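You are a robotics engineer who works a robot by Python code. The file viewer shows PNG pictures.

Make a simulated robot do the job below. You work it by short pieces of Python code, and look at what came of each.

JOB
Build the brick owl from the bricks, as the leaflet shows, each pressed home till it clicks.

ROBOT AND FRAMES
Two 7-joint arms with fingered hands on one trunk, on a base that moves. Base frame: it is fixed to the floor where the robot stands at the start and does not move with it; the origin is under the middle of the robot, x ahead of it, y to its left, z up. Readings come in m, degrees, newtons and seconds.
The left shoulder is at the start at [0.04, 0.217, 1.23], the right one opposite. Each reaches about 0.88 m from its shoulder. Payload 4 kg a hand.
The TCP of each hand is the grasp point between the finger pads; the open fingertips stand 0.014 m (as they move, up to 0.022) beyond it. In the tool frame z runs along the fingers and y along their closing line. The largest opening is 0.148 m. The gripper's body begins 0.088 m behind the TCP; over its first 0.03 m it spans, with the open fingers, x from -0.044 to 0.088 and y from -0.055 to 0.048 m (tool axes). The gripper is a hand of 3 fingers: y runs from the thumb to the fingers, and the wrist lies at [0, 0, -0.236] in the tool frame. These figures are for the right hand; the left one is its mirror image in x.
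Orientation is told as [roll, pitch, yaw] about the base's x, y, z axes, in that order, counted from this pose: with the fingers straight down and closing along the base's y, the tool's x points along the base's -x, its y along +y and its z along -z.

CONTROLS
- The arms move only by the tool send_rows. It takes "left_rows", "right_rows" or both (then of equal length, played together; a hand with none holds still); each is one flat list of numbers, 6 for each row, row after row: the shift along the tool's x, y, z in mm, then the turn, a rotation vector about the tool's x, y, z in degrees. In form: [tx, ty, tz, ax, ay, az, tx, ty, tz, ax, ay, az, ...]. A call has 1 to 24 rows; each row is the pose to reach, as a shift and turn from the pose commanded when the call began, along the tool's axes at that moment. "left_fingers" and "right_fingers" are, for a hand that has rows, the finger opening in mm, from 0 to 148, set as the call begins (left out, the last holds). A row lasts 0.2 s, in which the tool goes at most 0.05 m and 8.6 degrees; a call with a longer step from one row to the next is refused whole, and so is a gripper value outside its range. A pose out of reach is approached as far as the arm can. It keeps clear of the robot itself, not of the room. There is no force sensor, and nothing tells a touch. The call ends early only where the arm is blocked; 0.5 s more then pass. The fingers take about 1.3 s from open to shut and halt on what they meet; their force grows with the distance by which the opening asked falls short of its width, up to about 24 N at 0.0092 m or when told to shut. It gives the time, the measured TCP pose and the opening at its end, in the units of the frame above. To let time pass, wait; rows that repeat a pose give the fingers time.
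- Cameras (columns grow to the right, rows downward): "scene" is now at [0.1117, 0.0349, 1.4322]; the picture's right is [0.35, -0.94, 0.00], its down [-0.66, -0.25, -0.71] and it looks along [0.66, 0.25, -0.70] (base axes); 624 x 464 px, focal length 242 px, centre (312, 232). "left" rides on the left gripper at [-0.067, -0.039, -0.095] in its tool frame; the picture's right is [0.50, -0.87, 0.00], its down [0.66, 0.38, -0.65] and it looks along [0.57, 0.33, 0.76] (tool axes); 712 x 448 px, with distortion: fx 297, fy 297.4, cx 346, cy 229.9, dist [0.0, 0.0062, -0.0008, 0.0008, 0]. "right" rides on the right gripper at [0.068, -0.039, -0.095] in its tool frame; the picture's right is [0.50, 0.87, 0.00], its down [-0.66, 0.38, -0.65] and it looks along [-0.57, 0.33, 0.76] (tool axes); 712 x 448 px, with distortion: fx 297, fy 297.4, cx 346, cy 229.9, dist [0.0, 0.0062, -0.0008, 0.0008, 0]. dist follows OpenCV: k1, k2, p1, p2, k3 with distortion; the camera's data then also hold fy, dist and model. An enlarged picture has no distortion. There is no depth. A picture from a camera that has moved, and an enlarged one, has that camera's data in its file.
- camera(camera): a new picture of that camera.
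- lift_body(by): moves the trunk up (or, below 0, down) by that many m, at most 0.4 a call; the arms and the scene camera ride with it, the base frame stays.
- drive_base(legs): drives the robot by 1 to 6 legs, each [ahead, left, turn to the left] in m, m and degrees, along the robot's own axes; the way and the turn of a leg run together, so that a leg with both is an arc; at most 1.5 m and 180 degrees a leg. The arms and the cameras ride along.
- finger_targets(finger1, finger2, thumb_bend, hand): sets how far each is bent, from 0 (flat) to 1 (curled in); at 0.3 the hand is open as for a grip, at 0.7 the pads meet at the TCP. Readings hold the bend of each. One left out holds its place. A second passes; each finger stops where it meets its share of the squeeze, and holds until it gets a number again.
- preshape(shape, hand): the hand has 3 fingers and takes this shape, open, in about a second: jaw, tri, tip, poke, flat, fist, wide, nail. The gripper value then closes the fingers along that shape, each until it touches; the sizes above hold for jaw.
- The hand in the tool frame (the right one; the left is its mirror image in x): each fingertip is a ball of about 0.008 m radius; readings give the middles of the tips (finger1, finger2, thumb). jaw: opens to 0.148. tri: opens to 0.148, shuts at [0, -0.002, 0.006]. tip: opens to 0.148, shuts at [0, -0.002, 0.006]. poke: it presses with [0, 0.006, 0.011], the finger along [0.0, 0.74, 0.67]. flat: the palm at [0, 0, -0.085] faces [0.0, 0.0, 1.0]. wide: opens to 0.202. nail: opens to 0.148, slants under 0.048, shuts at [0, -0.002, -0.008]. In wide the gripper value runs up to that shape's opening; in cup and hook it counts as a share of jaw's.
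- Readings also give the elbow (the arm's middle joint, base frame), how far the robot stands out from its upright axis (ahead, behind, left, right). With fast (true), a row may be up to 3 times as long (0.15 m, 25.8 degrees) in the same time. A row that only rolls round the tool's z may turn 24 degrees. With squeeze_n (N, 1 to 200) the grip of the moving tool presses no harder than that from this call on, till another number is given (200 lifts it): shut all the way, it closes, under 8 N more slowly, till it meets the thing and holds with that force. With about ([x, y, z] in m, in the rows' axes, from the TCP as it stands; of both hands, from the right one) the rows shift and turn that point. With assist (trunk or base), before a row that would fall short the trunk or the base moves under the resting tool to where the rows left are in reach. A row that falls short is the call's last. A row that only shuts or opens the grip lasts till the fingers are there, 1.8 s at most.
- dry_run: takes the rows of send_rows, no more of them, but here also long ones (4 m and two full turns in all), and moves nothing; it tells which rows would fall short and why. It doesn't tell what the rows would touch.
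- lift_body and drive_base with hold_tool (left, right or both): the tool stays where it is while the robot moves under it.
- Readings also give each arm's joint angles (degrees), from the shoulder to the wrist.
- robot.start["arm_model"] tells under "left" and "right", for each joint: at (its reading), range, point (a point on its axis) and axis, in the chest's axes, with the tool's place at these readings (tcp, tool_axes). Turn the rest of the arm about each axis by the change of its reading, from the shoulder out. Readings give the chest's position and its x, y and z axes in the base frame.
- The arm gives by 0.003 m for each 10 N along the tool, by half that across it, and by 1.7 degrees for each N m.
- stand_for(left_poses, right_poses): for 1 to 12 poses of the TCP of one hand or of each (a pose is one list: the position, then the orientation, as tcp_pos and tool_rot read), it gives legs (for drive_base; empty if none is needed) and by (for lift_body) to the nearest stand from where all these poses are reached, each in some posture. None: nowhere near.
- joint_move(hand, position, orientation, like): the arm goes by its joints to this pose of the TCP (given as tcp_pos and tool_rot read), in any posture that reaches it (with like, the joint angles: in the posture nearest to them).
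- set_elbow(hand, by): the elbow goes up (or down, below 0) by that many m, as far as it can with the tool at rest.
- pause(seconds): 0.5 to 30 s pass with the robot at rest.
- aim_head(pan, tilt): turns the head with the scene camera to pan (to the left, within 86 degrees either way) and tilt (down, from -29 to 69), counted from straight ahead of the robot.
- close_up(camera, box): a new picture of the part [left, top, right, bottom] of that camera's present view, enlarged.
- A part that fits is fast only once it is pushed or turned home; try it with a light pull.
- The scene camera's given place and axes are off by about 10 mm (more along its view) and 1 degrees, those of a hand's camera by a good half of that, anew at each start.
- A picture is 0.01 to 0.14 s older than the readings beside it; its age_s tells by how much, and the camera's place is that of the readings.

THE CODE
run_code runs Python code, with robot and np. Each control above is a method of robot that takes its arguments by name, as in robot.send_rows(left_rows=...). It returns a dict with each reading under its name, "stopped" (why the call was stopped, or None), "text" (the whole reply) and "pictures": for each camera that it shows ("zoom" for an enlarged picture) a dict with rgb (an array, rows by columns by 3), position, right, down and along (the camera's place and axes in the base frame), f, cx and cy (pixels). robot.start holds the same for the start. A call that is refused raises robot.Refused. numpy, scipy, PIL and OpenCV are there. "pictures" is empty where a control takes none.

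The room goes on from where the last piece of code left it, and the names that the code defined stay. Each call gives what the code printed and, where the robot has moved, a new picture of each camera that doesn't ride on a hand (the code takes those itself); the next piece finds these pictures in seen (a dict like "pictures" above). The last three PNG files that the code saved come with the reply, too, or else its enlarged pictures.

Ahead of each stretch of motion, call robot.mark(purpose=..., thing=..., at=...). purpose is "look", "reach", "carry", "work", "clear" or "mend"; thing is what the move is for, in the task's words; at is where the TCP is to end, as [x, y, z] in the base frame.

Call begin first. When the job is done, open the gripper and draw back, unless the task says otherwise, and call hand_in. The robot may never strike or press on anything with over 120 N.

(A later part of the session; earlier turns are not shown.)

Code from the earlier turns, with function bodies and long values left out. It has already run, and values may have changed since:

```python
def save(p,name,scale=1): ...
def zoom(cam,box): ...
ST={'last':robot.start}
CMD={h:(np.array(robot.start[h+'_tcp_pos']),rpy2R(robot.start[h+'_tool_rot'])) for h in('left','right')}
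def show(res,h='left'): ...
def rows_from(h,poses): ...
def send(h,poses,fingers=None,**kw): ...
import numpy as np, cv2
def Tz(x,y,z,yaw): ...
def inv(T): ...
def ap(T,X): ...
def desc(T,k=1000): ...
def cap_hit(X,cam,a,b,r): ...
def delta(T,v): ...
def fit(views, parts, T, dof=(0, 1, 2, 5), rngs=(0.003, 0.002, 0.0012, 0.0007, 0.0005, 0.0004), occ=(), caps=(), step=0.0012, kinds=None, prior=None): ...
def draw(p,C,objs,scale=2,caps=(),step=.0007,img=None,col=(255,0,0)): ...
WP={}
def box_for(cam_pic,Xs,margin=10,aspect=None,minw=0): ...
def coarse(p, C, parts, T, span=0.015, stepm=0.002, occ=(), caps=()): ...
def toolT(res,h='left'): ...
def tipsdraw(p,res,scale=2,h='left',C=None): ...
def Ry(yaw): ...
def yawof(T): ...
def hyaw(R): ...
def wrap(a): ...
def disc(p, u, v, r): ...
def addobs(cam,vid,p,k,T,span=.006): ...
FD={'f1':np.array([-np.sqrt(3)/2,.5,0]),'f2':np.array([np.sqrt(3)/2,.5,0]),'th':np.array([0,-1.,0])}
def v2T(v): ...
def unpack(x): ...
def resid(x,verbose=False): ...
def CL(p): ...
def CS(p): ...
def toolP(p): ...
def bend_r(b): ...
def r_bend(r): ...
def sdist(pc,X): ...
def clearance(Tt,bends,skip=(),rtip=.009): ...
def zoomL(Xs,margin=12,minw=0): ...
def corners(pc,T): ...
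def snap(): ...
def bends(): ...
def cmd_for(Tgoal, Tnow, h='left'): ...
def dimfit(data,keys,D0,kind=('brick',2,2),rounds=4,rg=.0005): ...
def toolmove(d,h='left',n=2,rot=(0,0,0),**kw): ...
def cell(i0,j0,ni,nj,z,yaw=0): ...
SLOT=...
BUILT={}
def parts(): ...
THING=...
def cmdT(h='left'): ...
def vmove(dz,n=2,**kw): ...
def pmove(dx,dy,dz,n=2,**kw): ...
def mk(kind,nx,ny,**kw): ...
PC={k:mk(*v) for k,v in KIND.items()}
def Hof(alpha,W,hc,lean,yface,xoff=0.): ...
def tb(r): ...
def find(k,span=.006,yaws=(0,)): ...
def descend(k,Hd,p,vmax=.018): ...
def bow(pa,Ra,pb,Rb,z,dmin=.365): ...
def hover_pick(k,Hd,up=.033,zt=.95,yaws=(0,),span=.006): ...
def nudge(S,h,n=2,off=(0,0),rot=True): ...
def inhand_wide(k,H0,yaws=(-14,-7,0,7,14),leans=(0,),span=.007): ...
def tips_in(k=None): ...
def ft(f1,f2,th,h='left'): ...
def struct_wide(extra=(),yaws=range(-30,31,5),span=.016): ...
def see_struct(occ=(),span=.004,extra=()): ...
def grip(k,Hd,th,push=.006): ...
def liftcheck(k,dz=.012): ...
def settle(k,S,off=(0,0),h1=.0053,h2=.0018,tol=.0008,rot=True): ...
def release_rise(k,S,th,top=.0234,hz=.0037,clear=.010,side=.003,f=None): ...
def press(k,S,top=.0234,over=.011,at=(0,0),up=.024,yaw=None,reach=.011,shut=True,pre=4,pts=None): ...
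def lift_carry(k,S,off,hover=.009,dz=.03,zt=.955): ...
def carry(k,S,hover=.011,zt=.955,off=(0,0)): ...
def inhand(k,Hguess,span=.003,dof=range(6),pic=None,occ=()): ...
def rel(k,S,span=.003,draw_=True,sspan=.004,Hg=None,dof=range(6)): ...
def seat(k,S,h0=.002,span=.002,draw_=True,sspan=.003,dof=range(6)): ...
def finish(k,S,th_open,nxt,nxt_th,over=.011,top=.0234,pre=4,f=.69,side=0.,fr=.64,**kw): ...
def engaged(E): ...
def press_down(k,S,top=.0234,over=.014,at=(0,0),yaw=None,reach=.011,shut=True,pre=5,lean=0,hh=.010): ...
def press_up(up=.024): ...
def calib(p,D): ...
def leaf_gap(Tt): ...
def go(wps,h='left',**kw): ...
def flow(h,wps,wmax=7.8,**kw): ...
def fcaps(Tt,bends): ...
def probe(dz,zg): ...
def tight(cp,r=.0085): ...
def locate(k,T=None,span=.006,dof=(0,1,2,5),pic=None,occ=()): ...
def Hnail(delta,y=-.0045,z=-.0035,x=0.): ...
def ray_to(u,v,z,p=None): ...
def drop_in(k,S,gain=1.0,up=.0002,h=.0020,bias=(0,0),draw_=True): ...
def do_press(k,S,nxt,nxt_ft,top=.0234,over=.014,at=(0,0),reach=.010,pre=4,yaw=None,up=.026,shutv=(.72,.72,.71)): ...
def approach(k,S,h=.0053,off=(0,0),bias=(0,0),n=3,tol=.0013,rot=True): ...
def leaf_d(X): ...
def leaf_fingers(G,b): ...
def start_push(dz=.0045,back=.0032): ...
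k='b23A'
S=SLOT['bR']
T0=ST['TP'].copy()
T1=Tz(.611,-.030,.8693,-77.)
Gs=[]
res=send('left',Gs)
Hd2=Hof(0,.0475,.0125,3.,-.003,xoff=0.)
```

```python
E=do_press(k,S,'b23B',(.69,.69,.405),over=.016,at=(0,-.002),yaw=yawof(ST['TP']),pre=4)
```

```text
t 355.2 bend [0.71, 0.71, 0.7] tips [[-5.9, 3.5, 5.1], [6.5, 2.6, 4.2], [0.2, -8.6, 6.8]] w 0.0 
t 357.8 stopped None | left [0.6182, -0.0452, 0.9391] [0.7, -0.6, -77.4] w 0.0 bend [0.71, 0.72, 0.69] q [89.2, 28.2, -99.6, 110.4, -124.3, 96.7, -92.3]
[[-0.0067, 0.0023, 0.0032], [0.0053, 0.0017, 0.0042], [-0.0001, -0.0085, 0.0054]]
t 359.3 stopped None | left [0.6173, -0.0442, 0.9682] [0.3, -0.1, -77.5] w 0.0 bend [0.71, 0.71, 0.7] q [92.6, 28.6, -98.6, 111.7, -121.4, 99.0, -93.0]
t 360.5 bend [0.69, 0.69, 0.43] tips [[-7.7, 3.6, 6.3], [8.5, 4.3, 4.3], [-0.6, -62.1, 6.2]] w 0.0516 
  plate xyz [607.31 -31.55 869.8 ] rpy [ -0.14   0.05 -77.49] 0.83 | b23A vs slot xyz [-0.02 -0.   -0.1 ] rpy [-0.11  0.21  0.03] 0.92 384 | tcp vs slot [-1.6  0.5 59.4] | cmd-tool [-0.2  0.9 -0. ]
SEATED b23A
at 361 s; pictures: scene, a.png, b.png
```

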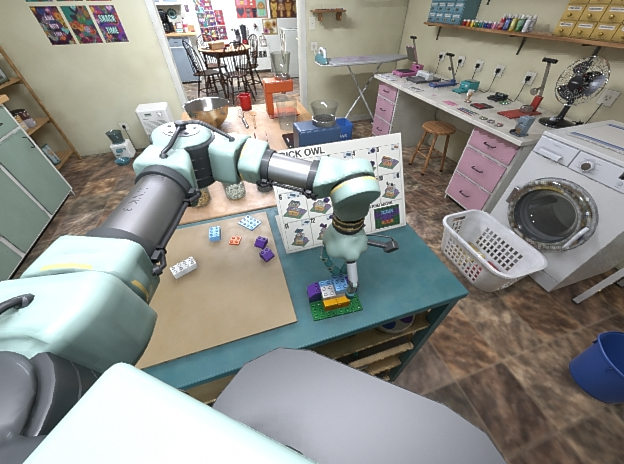

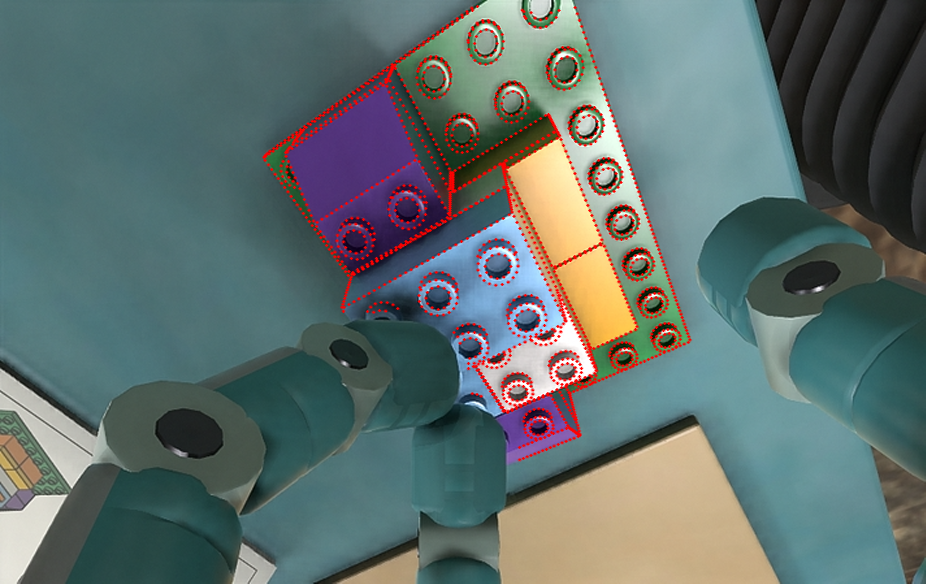

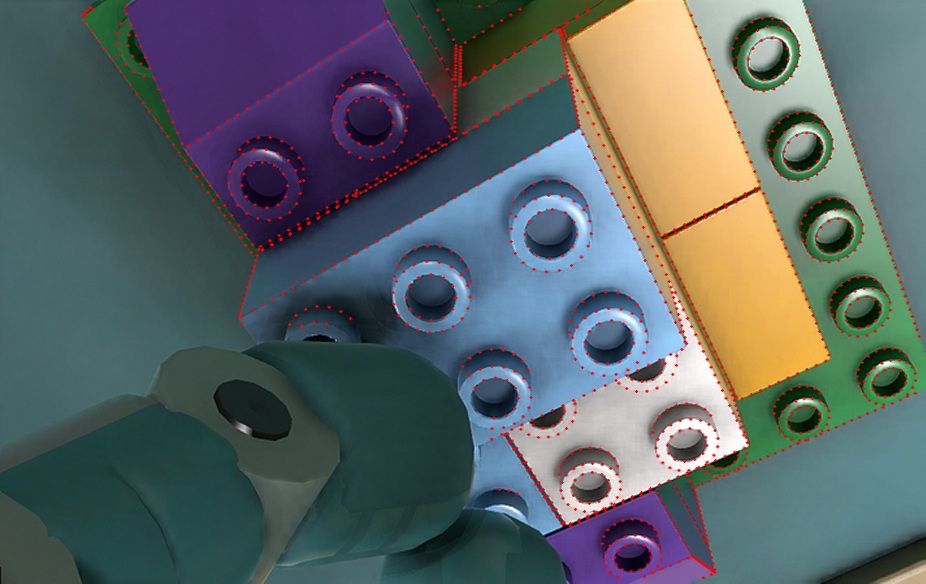

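```python
k='b23B'
Hd=Hof(0,.0475,.0125,3.,-.003,xoff=-.0008)
p=hover_pick(k,Hd,up=.033,zt=.965);save(ST['lpic']['rgb'],'b.png')
```

```text
hand yaw -76.8 {'b23B': np.float64(0.1)}
t 364.4 stopped None | left [0.8698, 0.3449, 0.9242] [3.0, 0.0, -76.8] w 0.0533 bend [0.69, 0.69, 0.42] q [91.2, 59.9, -107.8, 62.3, -108.6, 86.6, -168.5]
elbow [0.5935, 0.4237, 1.2279]
b23B xyz [840.5  337.35 872.52] rpy [ 0.   0.  13.6] 0.96 0.04 487 moved [-3.8 -0.4  1.1] cmd-tool [ 1.   0.  -0.7]
at 364 s; pictures: scene, a.png, b.png
```

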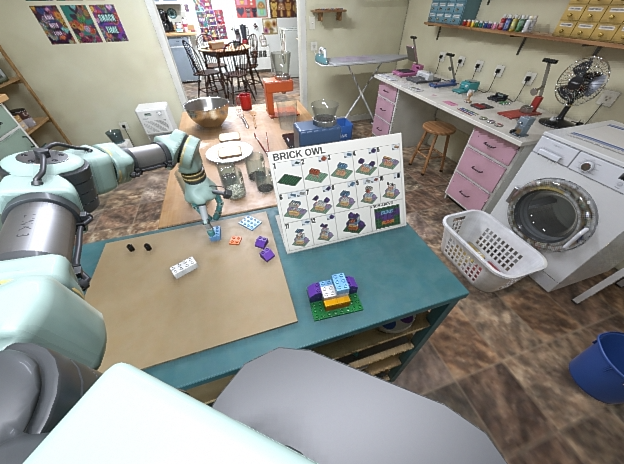

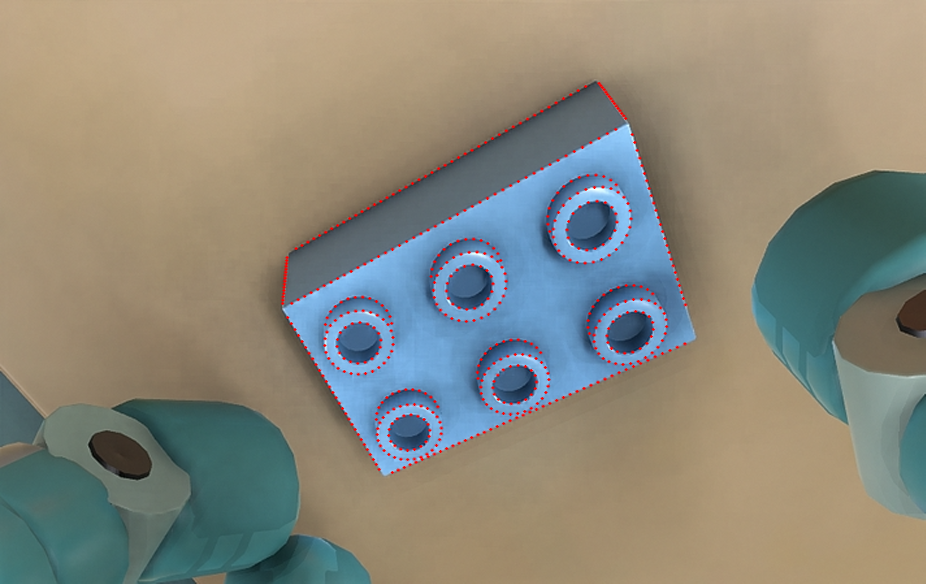

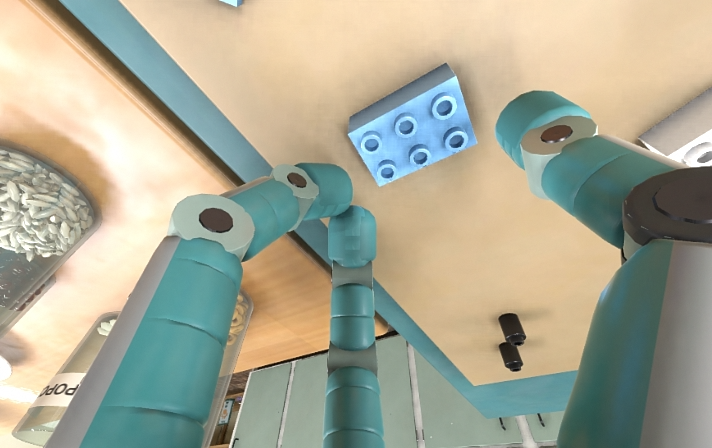

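```python
descend(k,Hd,p);H=grip(k,Hd,.513)
```

```text
clear {'b23B': np.float64(1.2)}
t 365.8 stopped None | left [0.8664, 0.3456, 0.8919] [2.9, 0.0, -76.3] w 0.0533 bend [0.69, 0.69, 0.42] q [86.8, 59.3, -106.8, 61.3, -107.3, 82.4, -166.4]
t 366.9 bend [0.67, 0.67, 0.49] tips [[-7.7, 10.4, 7.0], [7.5, 11.3, 7.9], [0.0, -47.4, 6.4]] w 0.0435 
b23B in tool [ -0.42 -19.82  18.1 ] lean x,y [-0.11  5.62] yaw 89.35 0.98 0.033 389
tips in piece [[29.1, -6.9, 14.0], [29.9, 8.3, 13.2], [-28.6, 0.1, 8.9]]
at 367 s; pictures: scene, b.png
```

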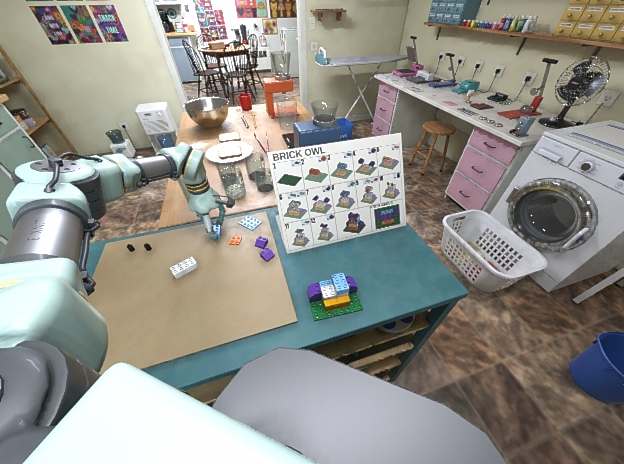

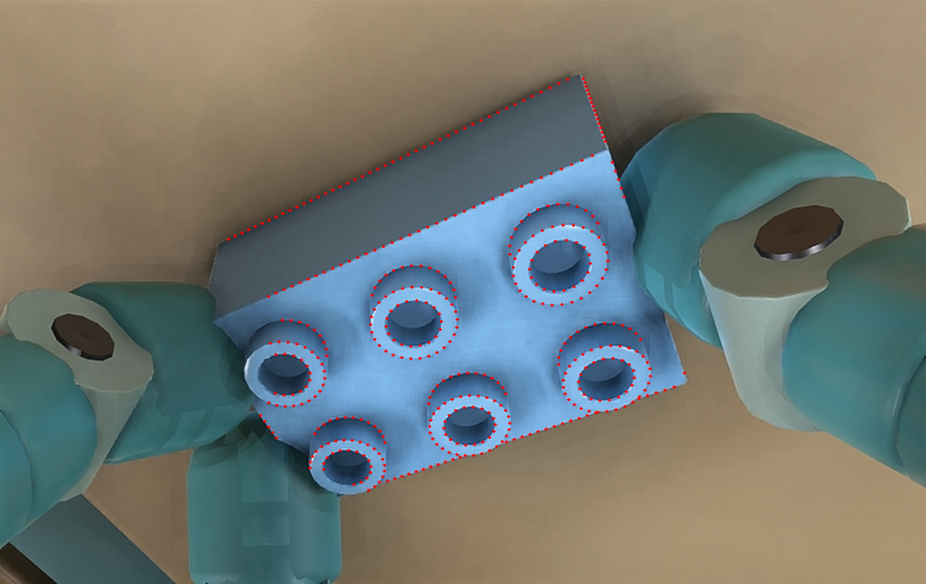

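```python
S=SLOT['bL']
E=lift_carry(k,S,off=(-.005,0),hover=.009,dz=.03,zt=.97)
E=approach(k,S,h=.0056,n=3,off=(-.0002,0),tol=.0013)
```

```text
cmd z 920.5 t 367.9 stopped None | left [0.8655, 0.3467, 0.9218] [3.0, 0.0, -76.3] w 0.0434 bend [0.67, 0.67, 0.49] q [90.9, 60.5, -107.6, 63.3, -108.9, 86.4, -167.4]
[[-0.0077, 0.0104, 0.007], [0.0081, 0.0097, 0.0082], [0.0, -0.0474, 0.0064]]
b23B in tool [ -0.94 -19.93  18.25] lean x,y [1.54 5.55] yaw 89.05 0.98 0.028 387
tips in piece [[29.2, -6.7, 13.9], [28.4, 9.2, 13.1], [-28.5, 0.2, 9.2]]
t 371.8 stopped None | left [0.6273, -0.0036, 0.9358] [5.4, 1.5, -76.2] w 0.0432 bend [0.67, 0.67, 0.49] q [90.7, 32.4, -102.6, 116.6, -129.8, 99.6, -89.7]
elbow [0.6536, 0.2582, 1.2301]
b23B in tool [ -1.1  -19.71  18.38] lean x,y [1.79 5.17] yaw 88.94 0.96 0.041 348
  plate xyz [607.36 -30.47 869.74] rpy [ -0.21  -0.02 -77.61] 0.81 | piece vs slot xyz [-0.64  4.48  7.69] rpy [-0.3  -0.46  0.32] | cmd-tool [ 0.  -0.7  0.5]
tips in piece [[29.1, -6.5, 13.8], [28.2, 9.3, 13.1], [-28.7, 0.3, 9.5]]
t 372.8 stopped None | left [0.6294, -0.008, 0.9342] [5.4, 1.5, -76.7] w 0.0432 bend [0.67, 0.67, 0.49] q [90.6, 31.7, -102.7, 115.6, -129.7, 99.3, -90.3]
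b23B in tool [ -1.1  -19.72  18.39] lean x,y [1.8  5.19] yaw 88.95 0.96 0.045 341
  plate xyz [607.33 -30.9  869.35] rpy [ -0.2    0.06 -77.57] 0.84 | piece vs slot xyz [0.48 0.8  6.01] rpy [-0.23 -0.41 -0.23] | cmd-tool [-0.2 -0.9  0.3]
t 373.7 stopped None | left [0.6282, -0.0079, 0.9325] [5.4, 1.5, -76.7] w 0.0432 bend [0.67, 0.67, 0.49] q [90.3, 31.5, -102.8, 115.4, -129.9, 99.1, -90.1]
b23B in tool [ -1.14 -19.75  18.36] lean x,y [1.81 5.23] yaw 88.93 0.96 0.045 337
  plate xyz [606.75 -31.7  868.67] rpy [ -0.21  -0.08 -77.69] 0.84 | piece vs slot xyz [ 0.14 -0.16  3.87] rpy [-0.26 -0.35 -0.05] | cmd-tool [ 0.2 -0.2 -0.8]
engaged True
tips in piece [[29.1, -6.5, 13.8], [28.2, 9.4, 13.1], [-28.6, 0.3, 9.4]]
at 374 s; pictures: scene, a.png, b.png
```

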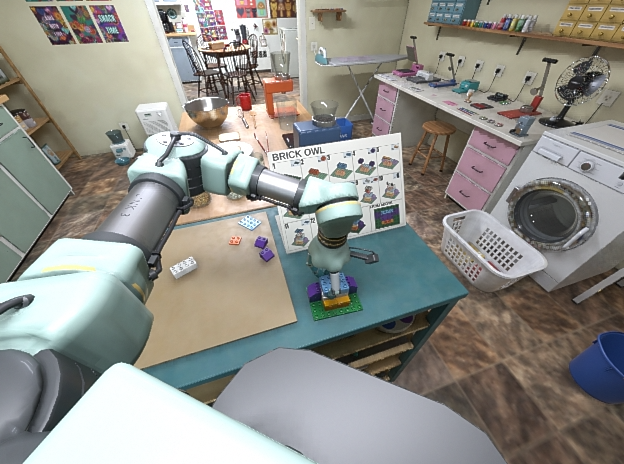

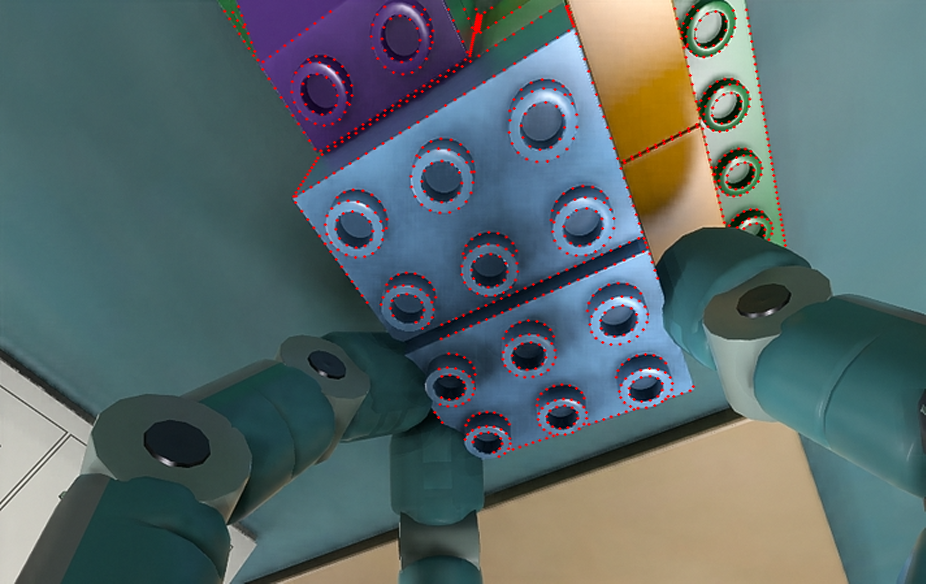

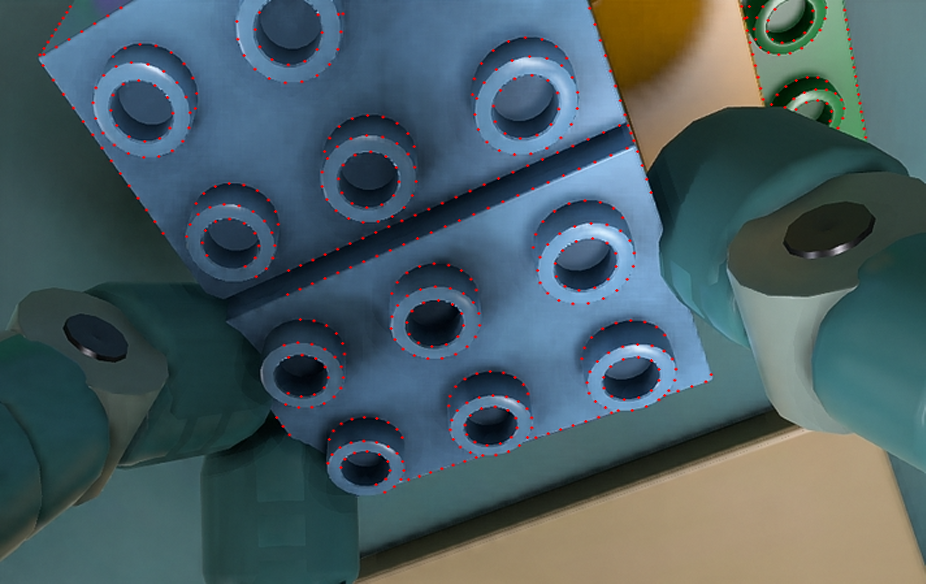

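```python
start_push(.005,.004)
release_rise(k,S,.44,top=.0234,side=0.,f=.655,clear=.009)
E=seat(k,S,.003,span=.002,draw_=False)
def nailcaps(Tt,r=.030,rth=None):
    out=[]
    for f in('f1','f2','th'):
        e=FD[f];t=e*(r if f!='th' or rth is None else rth)+[0,0,-.008];a=np.radians(72);u_=e*np.sin(a)+np.array([0,0,-np.cos(a)]);dj=t+u_*.0246
        mj=dj+.034*(e*np.sin(a*.55)+np.array([0,0,-np.cos(a*.55)]))
        P3=ap(Tt,[t,dj,mj,e*.034+[0,0,-.09]]);out+=[(P3[0],P3[1],.010),(P3[1],P3[2],.0115),(P3[2],P3[3],.0135)]
    return out
def clear_caps(caps,skip=(),objs=None):
    objs=objs or {q:(PC[q],WP[q]) for q in WP if q not in skip};out={}
    for a,b,r in caps:
        X=a+(b-a)*np.linspace(0,1,10)[:,None]
        for q,(pc,T) in objs.items(): out[q]=min(out.get(q,9),(sdist(pc,ap(inv(T),X))-r).min())
        out['leaf']=min(out.get('leaf',9),(leaf_d(X)-r).min())
    return {q:round(float(v)*1e3,1) for q,v in sorted(out.items(),key=lambda t:t[1]) if v<.02}
for add in (0,90,180,270):
    G=WP['p22']@Tz(0,0,0,add)@inv(Hnail(0,y=.004));print(round(hyaw(G[:3,:3])),clear_caps(nailcaps(G)),round(leaf_gap(G),3))
```

```text
t 375.0 stopped None | left [0.6277, -0.0082, 0.9314] [5.2, 2.2, -76.8] w 0.0432 bend [0.67, 0.67, 0.49] q [90.3, 31.2, -103.0, 115.0, -129.5, 99.2, -90.5]
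t 376.2 bend [0.65, 0.65, 0.45] tips [[-14.6, 10.7, 5.5], [14.0, 9.5, 6.0], [-0.5, -55.9, 5.8]] w 0.0526 
t 377.5 stopped None | left [0.629, -0.0085, 0.9551] [5.2, 2.0, -76.8] w 0.052 bend [0.65, 0.65, 0.45] q [93.1, 31.5, -102.0, 115.4, -127.0, 100.8, -91.7]
  plate xyz [603.19 -30.68 869.9 ] rpy [ -0.17   0.09 -77.4 ] 0.81 | b23B vs slot xyz [0.03 0.08 2.93] rpy [ 0.58 -0.16  0.04] 0.95 416 | tcp vs slot [21.7 -0.4 46.4] | cmd-tool [-0.  -0.7  0.2]
-97 {'p22': 0.2, 'slopeB': 14.1, 'p34': 19.1} 0.082
-7 {'slopeB': -4.8, 'p22': 0.2} 0.06
83 {'p22': 0.2, 'p34': 2.9, 'slopeB': 8.0} 0.092
173 {'p22': 0.2, 'p34': 2.0} 0.097
at 378 s; pictures: scene, 991_zoom.png, 992_zoom.png
```

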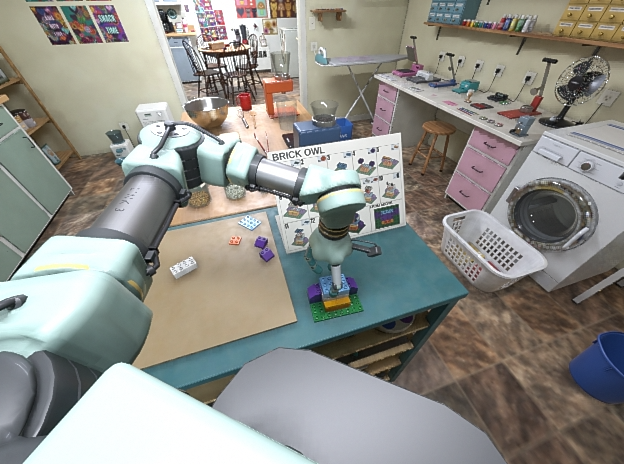

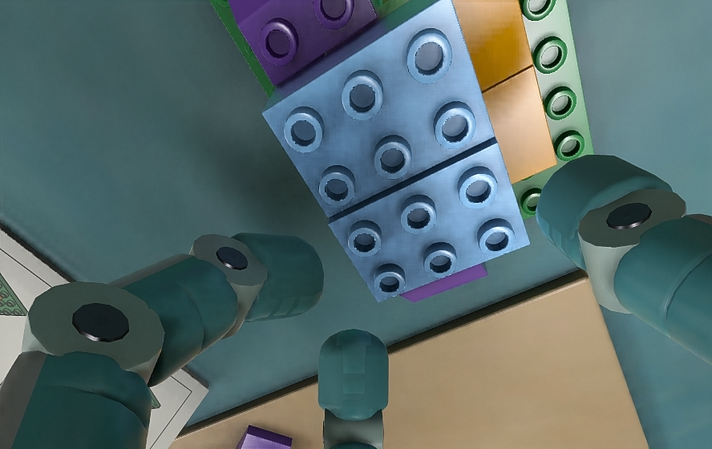

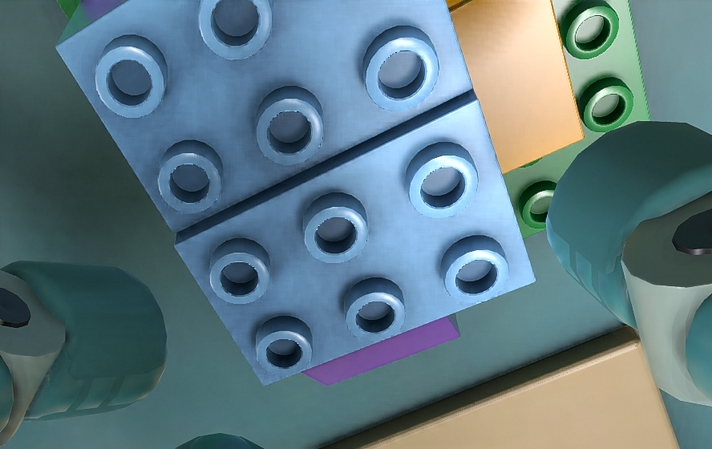

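```python
ft(.72,.72,.71)
press_down(k,S,top=.0234,over=.016,at=(0,-.002),reach=.010,shut=False,pre=4,hh=.009,yaw=yawof(ST['TP']))
p0,Rc=CMD['left'];c=ST['pressc'];z0=p0[2]-c[2]
res=send('left',[(np.r_[p0[:2],c[2]+z],Rc) for z in(z0*.55,.001,.008)]);show(res)
robot.mark(purpose='reach',thing=THING['p22'],at=[float(x) for x in WP['p22'][:3,3]])
res=send('left',[(np.r_[p0[:2],c[2]+z],Rc) for z in(.014,.019,.023,.026)],fingers=44);show(res);print(res['left_shape'],res['left_fingertips'])
E=seat(k,S,0.,span=.001)
G=WP['p22']@inv(Hnail(0,y=.004,z=-.005))
r_=robot.dry_run(left_rows=rows_from('left',[(np.r_[.72,.15,.97],Ry(-88)),(G[:3,3]+[0,0,.05],G[:3,:3]),(G[:3,3],G[:3,:3])]));print(r_['text'][:400])
```

```text
t 378.7 bend [0.71, 0.71, 0.7] tips [[-7.4, 2.8, 5.0], [6.2, 2.1, 5.3], [0.4, -10.3, 5.9]] w 0.0002 
t 381.3 stopped None | left [0.6077, -0.014, 0.9407] [0.6, -0.5, -77.2] w 0.0002 bend [0.71, 0.72, 0.7] q [89.1, 32.9, -99.7, 116.6, -125.5, 97.0, -90.6]
[[-0.0064, 0.0023, 0.0034], [0.0045, 0.0019, 0.0036], [0.0, -0.0079, 0.0061]]
t 382.5 stopped None | left [0.6065, -0.0136, 0.9513] [0.2, -0.2, -77.4] w 0.0002 bend [0.7, 0.71, 0.7] q [89.9, 33.1, -98.3, 117.6, -124.9, 99.3, -91.1]
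t 383.7 stopped None | left [0.6055, -0.0137, 0.9667] [0.2, -0.2, -77.4] w 0.0417 bend [0.62, 0.62, 0.51] q [91.9, 33.1, -97.5, 117.8, -123.1, 100.6, -91.9]
nail [[-0.0259, 0.014, -0.0064], [0.026, 0.0149, -0.008], [-0.0003, -0.0303, -0.0079]]
  plate xyz [603.84 -31.36 870.53] rpy [ -0.14   0.1  -77.45] 0.82 | b23B vs slot xyz [-0.05  0.01 -0.05] rpy [-0.    0.21  0.07] 0.97 456 | tcp vs slot [-1.8  0.1 58.9] | cmd-tool [-0.9 -0.1 -0.5]
every row is in reach
left fingertips at the last pose, as now bent (base frame): [[0.824, 0.241, 0.875], [0.83, 0.292, 0.876], [0.783, 0.272, 0.876]]
at 384 s; pictures: scene, a.png, b.png
```

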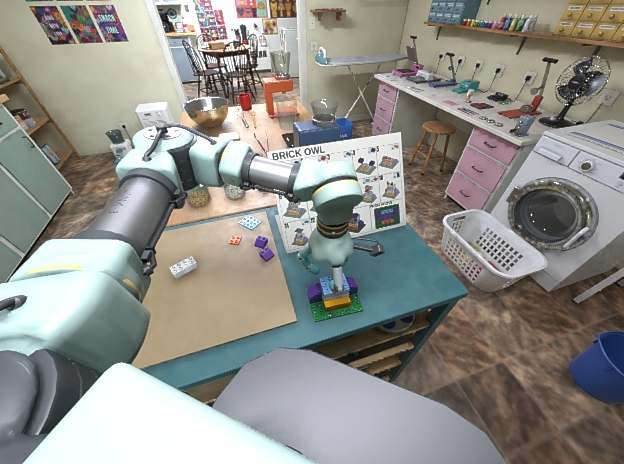

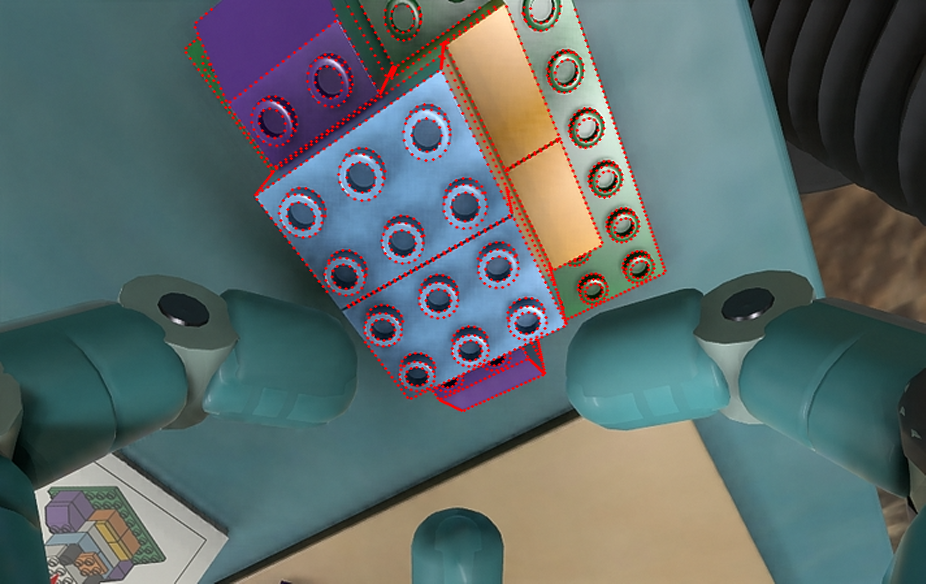

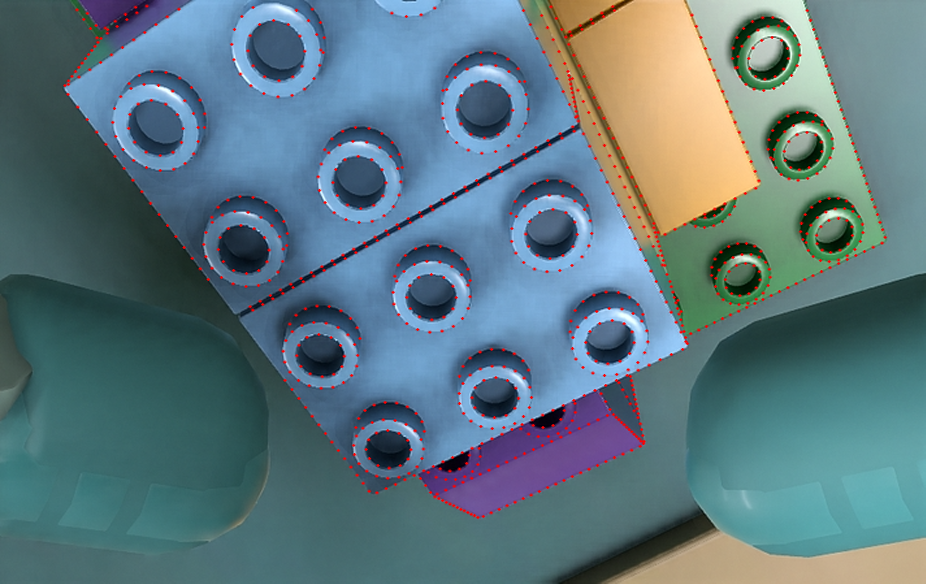

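```python
BUILT[k]=S.copy();k='p22'
Hd=Hnail(0,y=.003,z=-.004)
p=hover_pick(k,Hd,up=.042,zt=.965)
save(zoom('scene',[335,172,409,227])['rgb'],'b.png');save(zoom('scene',[280,205,375,262])['rgb'],'c.png')
```

```text
hand yaw -96.8 {'p22': np.float64(6.1)}
t 387.1 stopped None | left [0.812, 0.2695, 0.9096] [0.1, -0.3, -96.7] w 0.0417 bend [0.62, 0.62, 0.51] q [91.7, 60.9, -108.6, 81.8, -111.9, 86.5, -169.8]
elbow [0.5889, 0.4265, 1.2273]
p22 xyz [814.3  267.26 871.69] rpy [  0.     0.   -96.58] 0.98 0.034 356 moved [-2.2  0.2  0.3] cmd-tool [ 0.9 -0.5 -0.3]
at 387 s; pictures: scene, a.png, b.png, c.png
```

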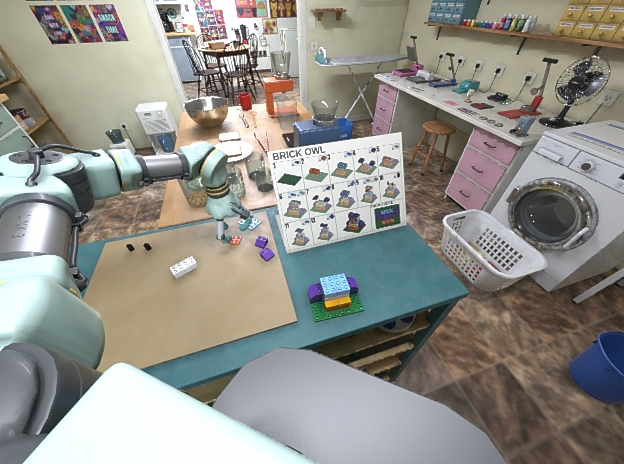

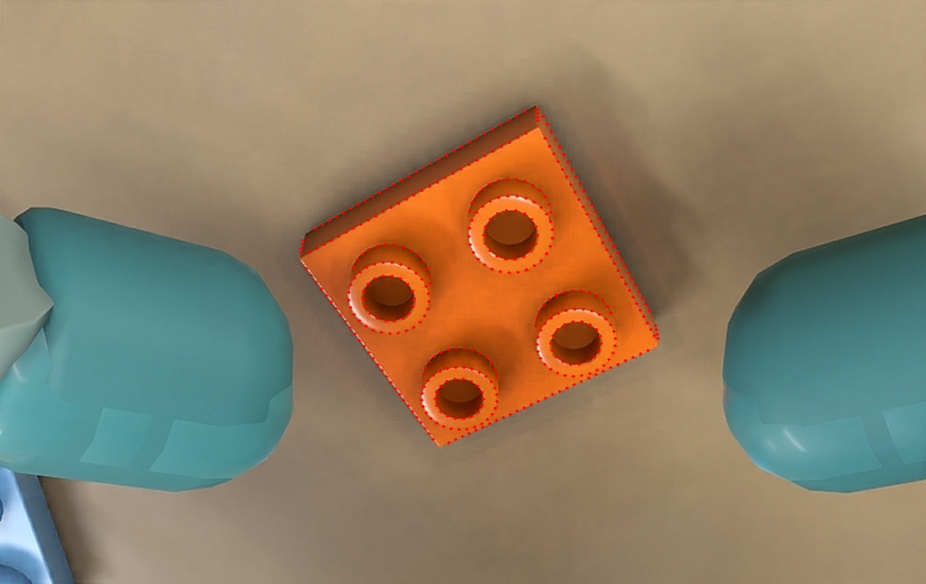

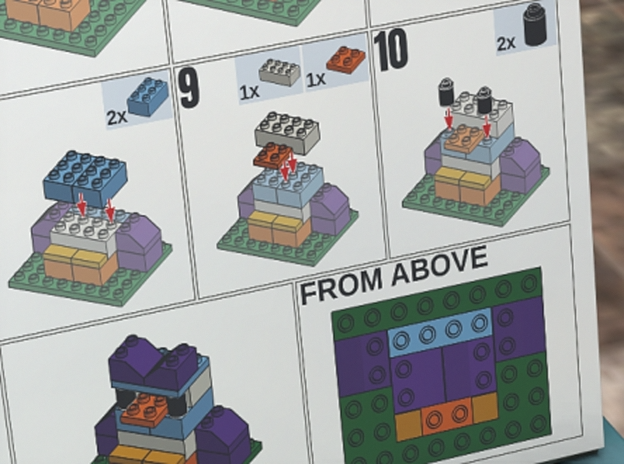

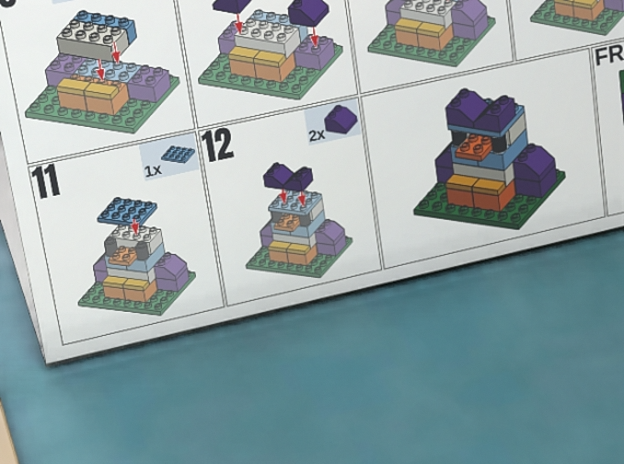

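```python
Hd=Hnail(0,y=.004,z=-.0034)
descend(k,Hd,p,vmax=.016)
snap();H,inf,p=inhand(k,Hd,span=.003,dof=(0,1,2,5));ST['H']=H;tips_in()
d=H[:3,3]-Hd[:3,3]
if np.abs(d).max()>.0011:
    show(toolmove([d[0],d[1]*.5,d[2]],n=1))
p0,Rc=CMD['left']
res=send('left',[(p0,Rc)],fingers=16,squeeze_n=8);show(res);print(res['left_fingertips'])
snap();H,inf,p=inhand(k,Hd,span=.004,dof=range(6));ST['H']=H;tips_in()
print('cmd-tool',np.round((CMD['left'][0]-toolP(p)[:3,3])*1e3,1))
save(draw(p,CL(p),[(PC[k],toolP(p)@H)],step=.001,scale=1.3),'b.png')
```

```text
clear {'p22': np.float64(6.0), 'slopeB': np.float64(13.3)}
t 388.5 stopped None | left [0.8109, 0.2679, 0.87] [0.1, -0.3, -96.7] w 0.0417 bend [0.62, 0.62, 0.51] q [86.2, 59.6, -107.9, 79.6, -111.2, 81.0, -167.9]
p22 in tool [ 1.16  3.89 -2.56] lean x,y [0. 0.] yaw -0.03 0.96 0.035 343
tips in piece [[26.7, 10.4, 5.1], [-24.9, 11.0, 5.4], [1.5, -34.2, 5.3]]
t 389.4 stopped None | left [0.8098, 0.2688, 0.869] [0.2, -0.3, -96.7] w 0.0431 bend [0.62, 0.62, 0.51] q [86.0, 59.7, -107.8, 79.4, -111.1, 80.8, -168.2]
t 390.7 stopped None | left [0.8104, 0.2703, 0.8678] [0.1, -0.3, -96.7] w 0.0331 bend [0.66, 0.66, 0.55] q [86.0, 59.7, -107.9, 79.4, -111.1, 80.8, -168.2]
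[[-0.022, 0.0104, -0.0088], [0.0217, 0.0096, -0.0094], [0.0001, -0.022, -0.0103]]
p22 in tool [-1.19  0.69 -4.31] lean x,y [-0.37  0.47] yaw 0.61 0.97 0.028 298
tips in piece [[20.9, 9.4, 4.7], [-22.8, 9.1, 5.0], [-1.6, -22.7, 5.8]]
cmd-tool [ 0.4 -1.  -1.2]
at 391 s; pictures: scene, b.png
```

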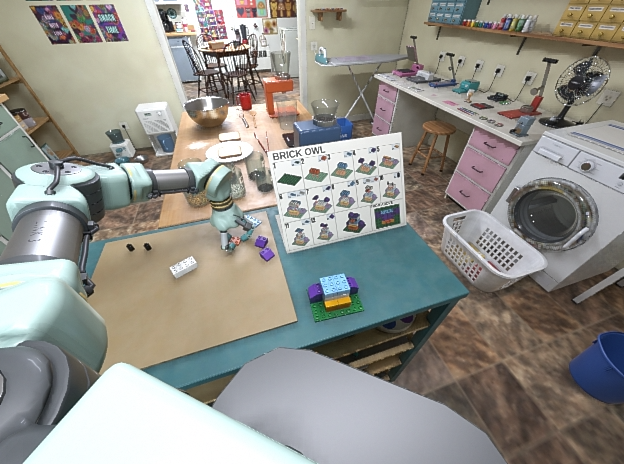

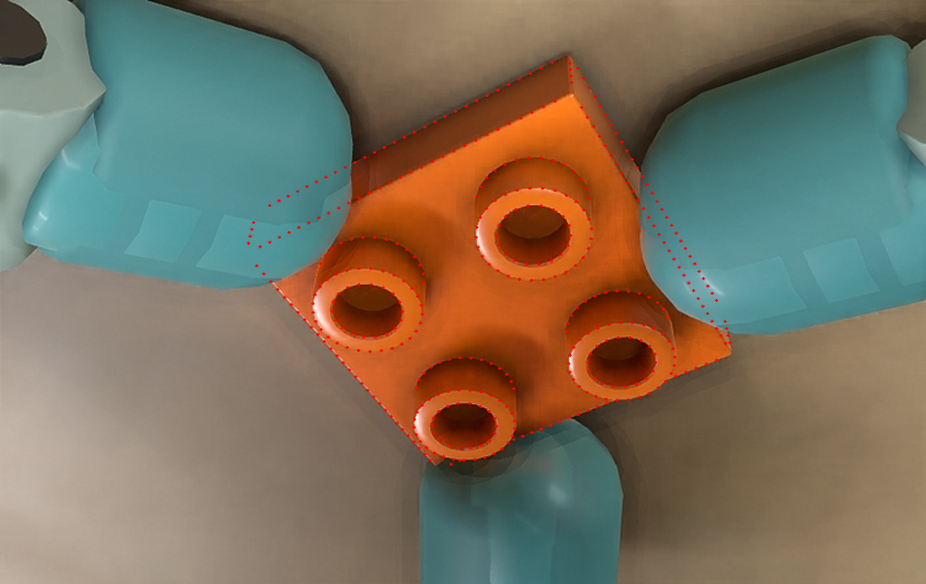

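```python
S=SLOT['beak']
robot.mark(purpose='carry',thing=THING[k],at=[float(x) for x in (ST['TP']@S@inv(ST['H']))[:3,3]])
res=vmove(.022,n=3);print(res['left_fingertips'])
snap();H,inf,p=inhand(k,ST['H'],span=.004);ST['H']=H;tips_in()
save(draw(p,CL(p),[(PC[k],toolP(p)@H)],step=.001,scale=1.3),'b.png')
```

```text
cmd z 889.2 t 391.8 stopped None | left [0.811, 0.2676, 0.8902] [0.2, -0.3, -96.7] w 0.033 bend [0.66, 0.66, 0.55] q [88.9, 60.4, -108.1, 80.9, -111.7, 83.9, -168.8]
[[-0.022, 0.0104, -0.0088], [0.0217, 0.0096, -0.0094], [0.0001, -0.022, -0.0103]]
p22 in tool [-1.17  0.71 -4.25] lean x,y [-0.21  0.45] yaw 0.56 0.97 0.029 298
tips in piece [[20.9, 9.4, 4.7], [-22.8, 9.1, 5.1], [-1.5, -22.7, 5.9]]
at 392 s; pictures: scene, b.png
```

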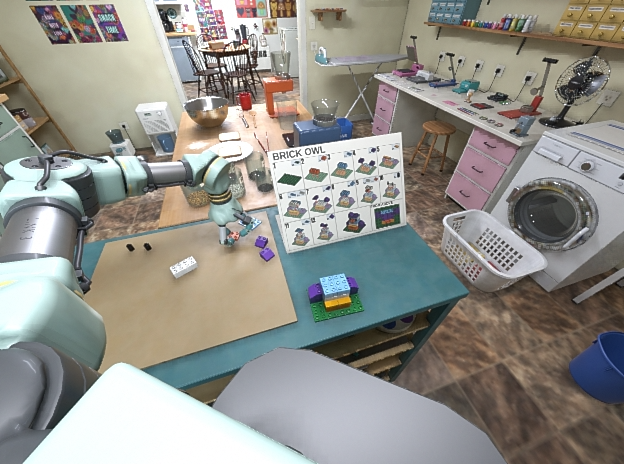

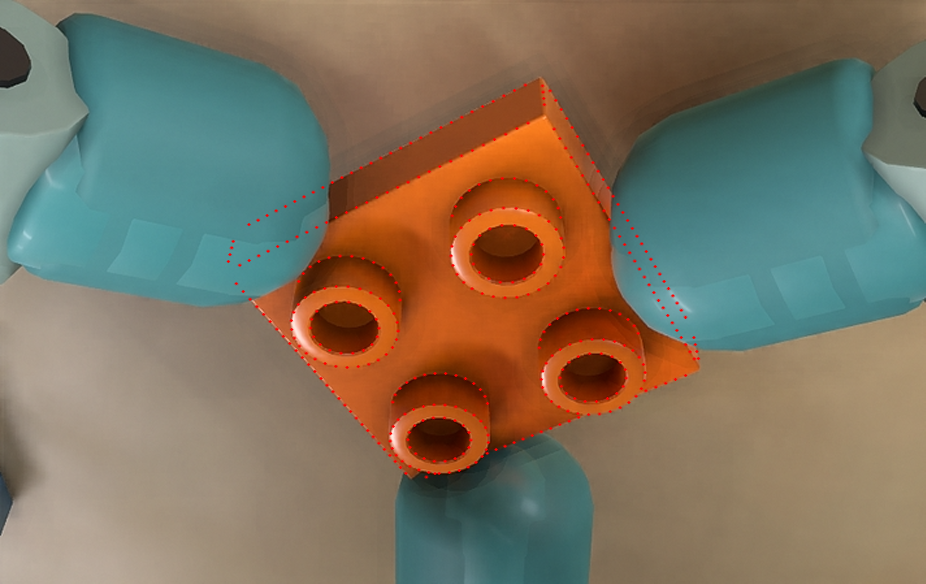

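```python
carry(k,S,hover=.010,zt=.965)
E=rel(k,S,span=.002,sspan=.004,draw_=False);tips_in()
nudge(S,.0060,n=2);E=rel(k,S,span=.001,sspan=.003)
```

```text
t 395.4 stopped None | left [0.5852, -0.0335, 0.9333] [0.5, -0.3, -78.1] w 0.0334 bend [0.66, 0.66, 0.55] q [87.8, 29.3, -99.0, 118.4, -127.5, 98.5, -86.6]
elbow [0.6542, 0.2371, 1.2112]
p22 in tool [-1.32  1.11 -4.36] lean x,y [ 0.65 -0.33] yaw -0.07 0.93 0.038 307
  plate xyz [603.95 -31.43 869.7 ] rpy [ -0.18   0.12 -77.48] 0.8 | piece vs slot xyz [-1.1  -0.98 10.41] rpy [ 1.   -1.07 -0.8 ] | cmd-tool [ 0.7 -0.8 -1. ]
tips in piece [[22.1, 9.9, 4.2], [-23.0, 8.5, 5.3], [-1.3, -23.1, 6.1]]
t 396.3 stopped None | left [0.5868, -0.033, 0.9291] [-0.4, 0.9, -77.1] w 0.0334 bend [0.66, 0.66, 0.55] q [87.5, 28.8, -99.2, 116.6, -126.4, 98.8, -87.1]
p22 in tool [-1.3   1.11 -4.34] lean x,y [ 0.61 -0.32] yaw -0.05 0.94 0.038 307
  plate xyz [604.52 -32.64 868.2 ] rpy [ -0.16   0.18 -77.41] 0.79 | piece vs slot xyz [-0.98  0.29  6.47] rpy [0.11 0.09 0.31] | cmd-tool [ 0.1 -0.5 -0. ]
at 396 s; pictures: scene, a.png, b.png
```

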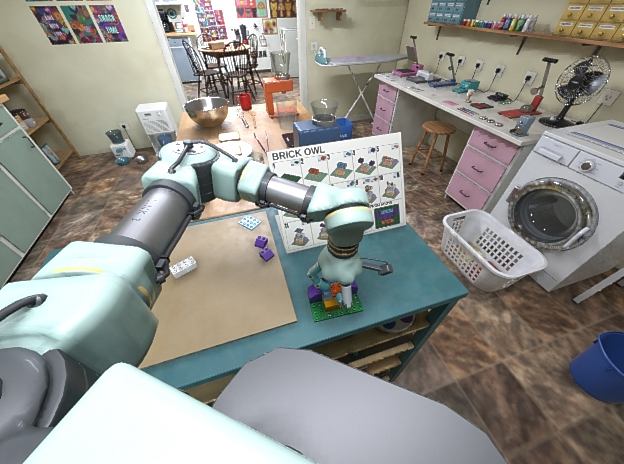

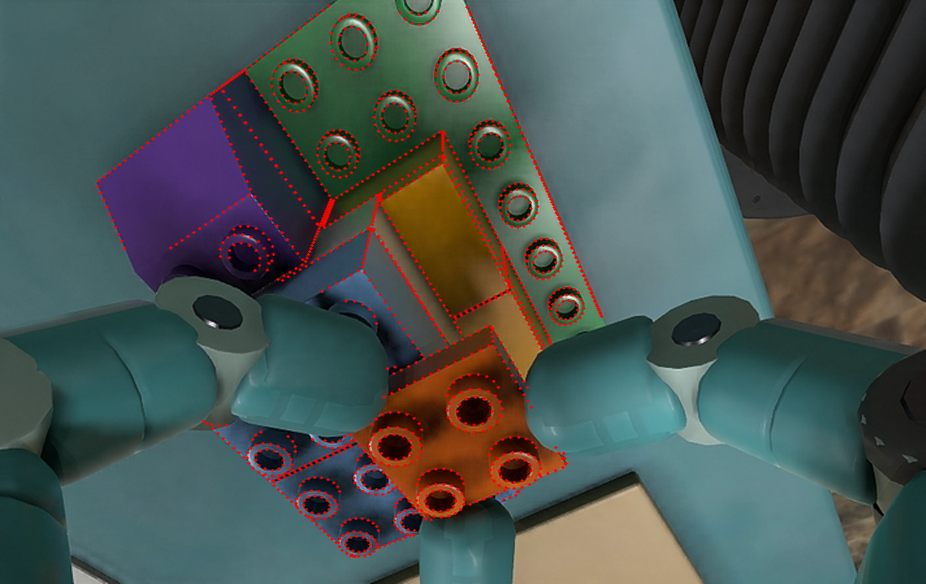

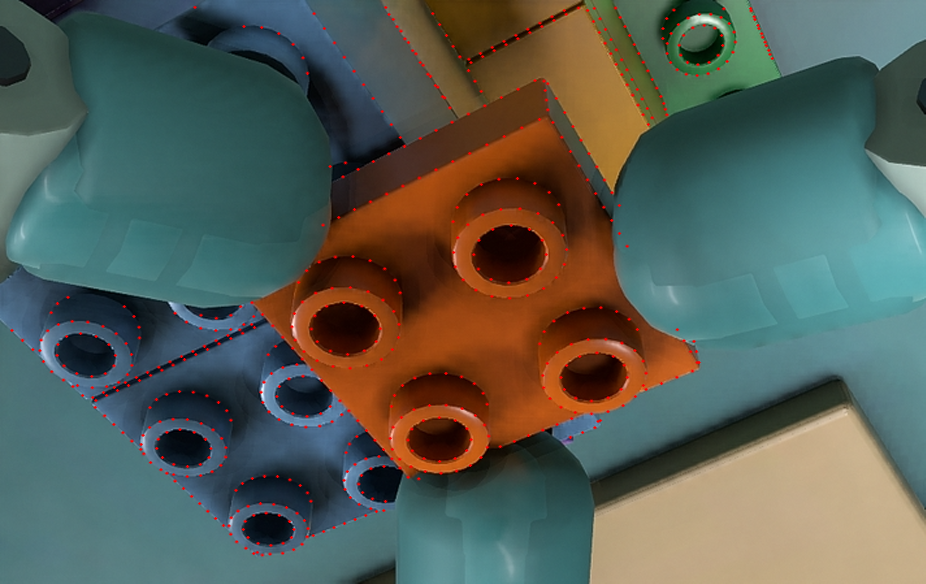

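```python
nudge(S,.0054,n=2,rot=False);E=rel(k,S,span=.001,sspan=.002,draw_=False)
if np.abs(E[:2,3]).max()<.0007:
    E=drop_in(k,S,h=.0018,up=.0001);tips_in()
```

```text
t 397.0 stopped None | left [0.5859, -0.0344, 0.9276] [-0.3, 1.0, -77.1] w 0.0332 bend [0.66, 0.66, 0.55] q [87.4, 28.5, -99.3, 116.3, -126.4, 98.8, -87.0]
p22 in tool [-1.29  1.11 -4.32] lean x,y [ 0.59 -0.33] yaw -0.06 0.94 0.039 307
  plate xyz [604.36 -31.39 870.05] rpy [ -0.23  -0.05 -77.44] 0.77 | piece vs slot xyz [ 0.36 -0.11  5.16] rpy [0.18 0.42 0.33] | cmd-tool [ 0.3 -1.6 -1.7]
t 397.9 stopped None | left [0.5883, -0.0344, 0.9273] [-0.3, 1.0, -77.1] w 0.0337 bend [0.66, 0.66, 0.55] q [87.2, 28.5, -99.4, 116.1, -126.6, 98.6, -87.1]
p22 in tool [-1.2   1.19 -4.43] lean x,y [ 0.15 -0.68] yaw 0.15 0.94 0.037 303
  plate xyz [605.05 -32.69 868.36] rpy [ -0.11   0.07 -77.4 ] 0.79 | piece vs slot xyz [0.57 0.33 4.03] rpy [0.53 0.78 0.52] | cmd-tool [-0.7  0.5 -2.1]
engaged False
tips in piece [[20.6, 10.0, 5.3], [-22.9, 8.5, 4.9], [-1.3, -23.1, 6.2]]
at 398 s; pictures: scene, a.png, b.png
```

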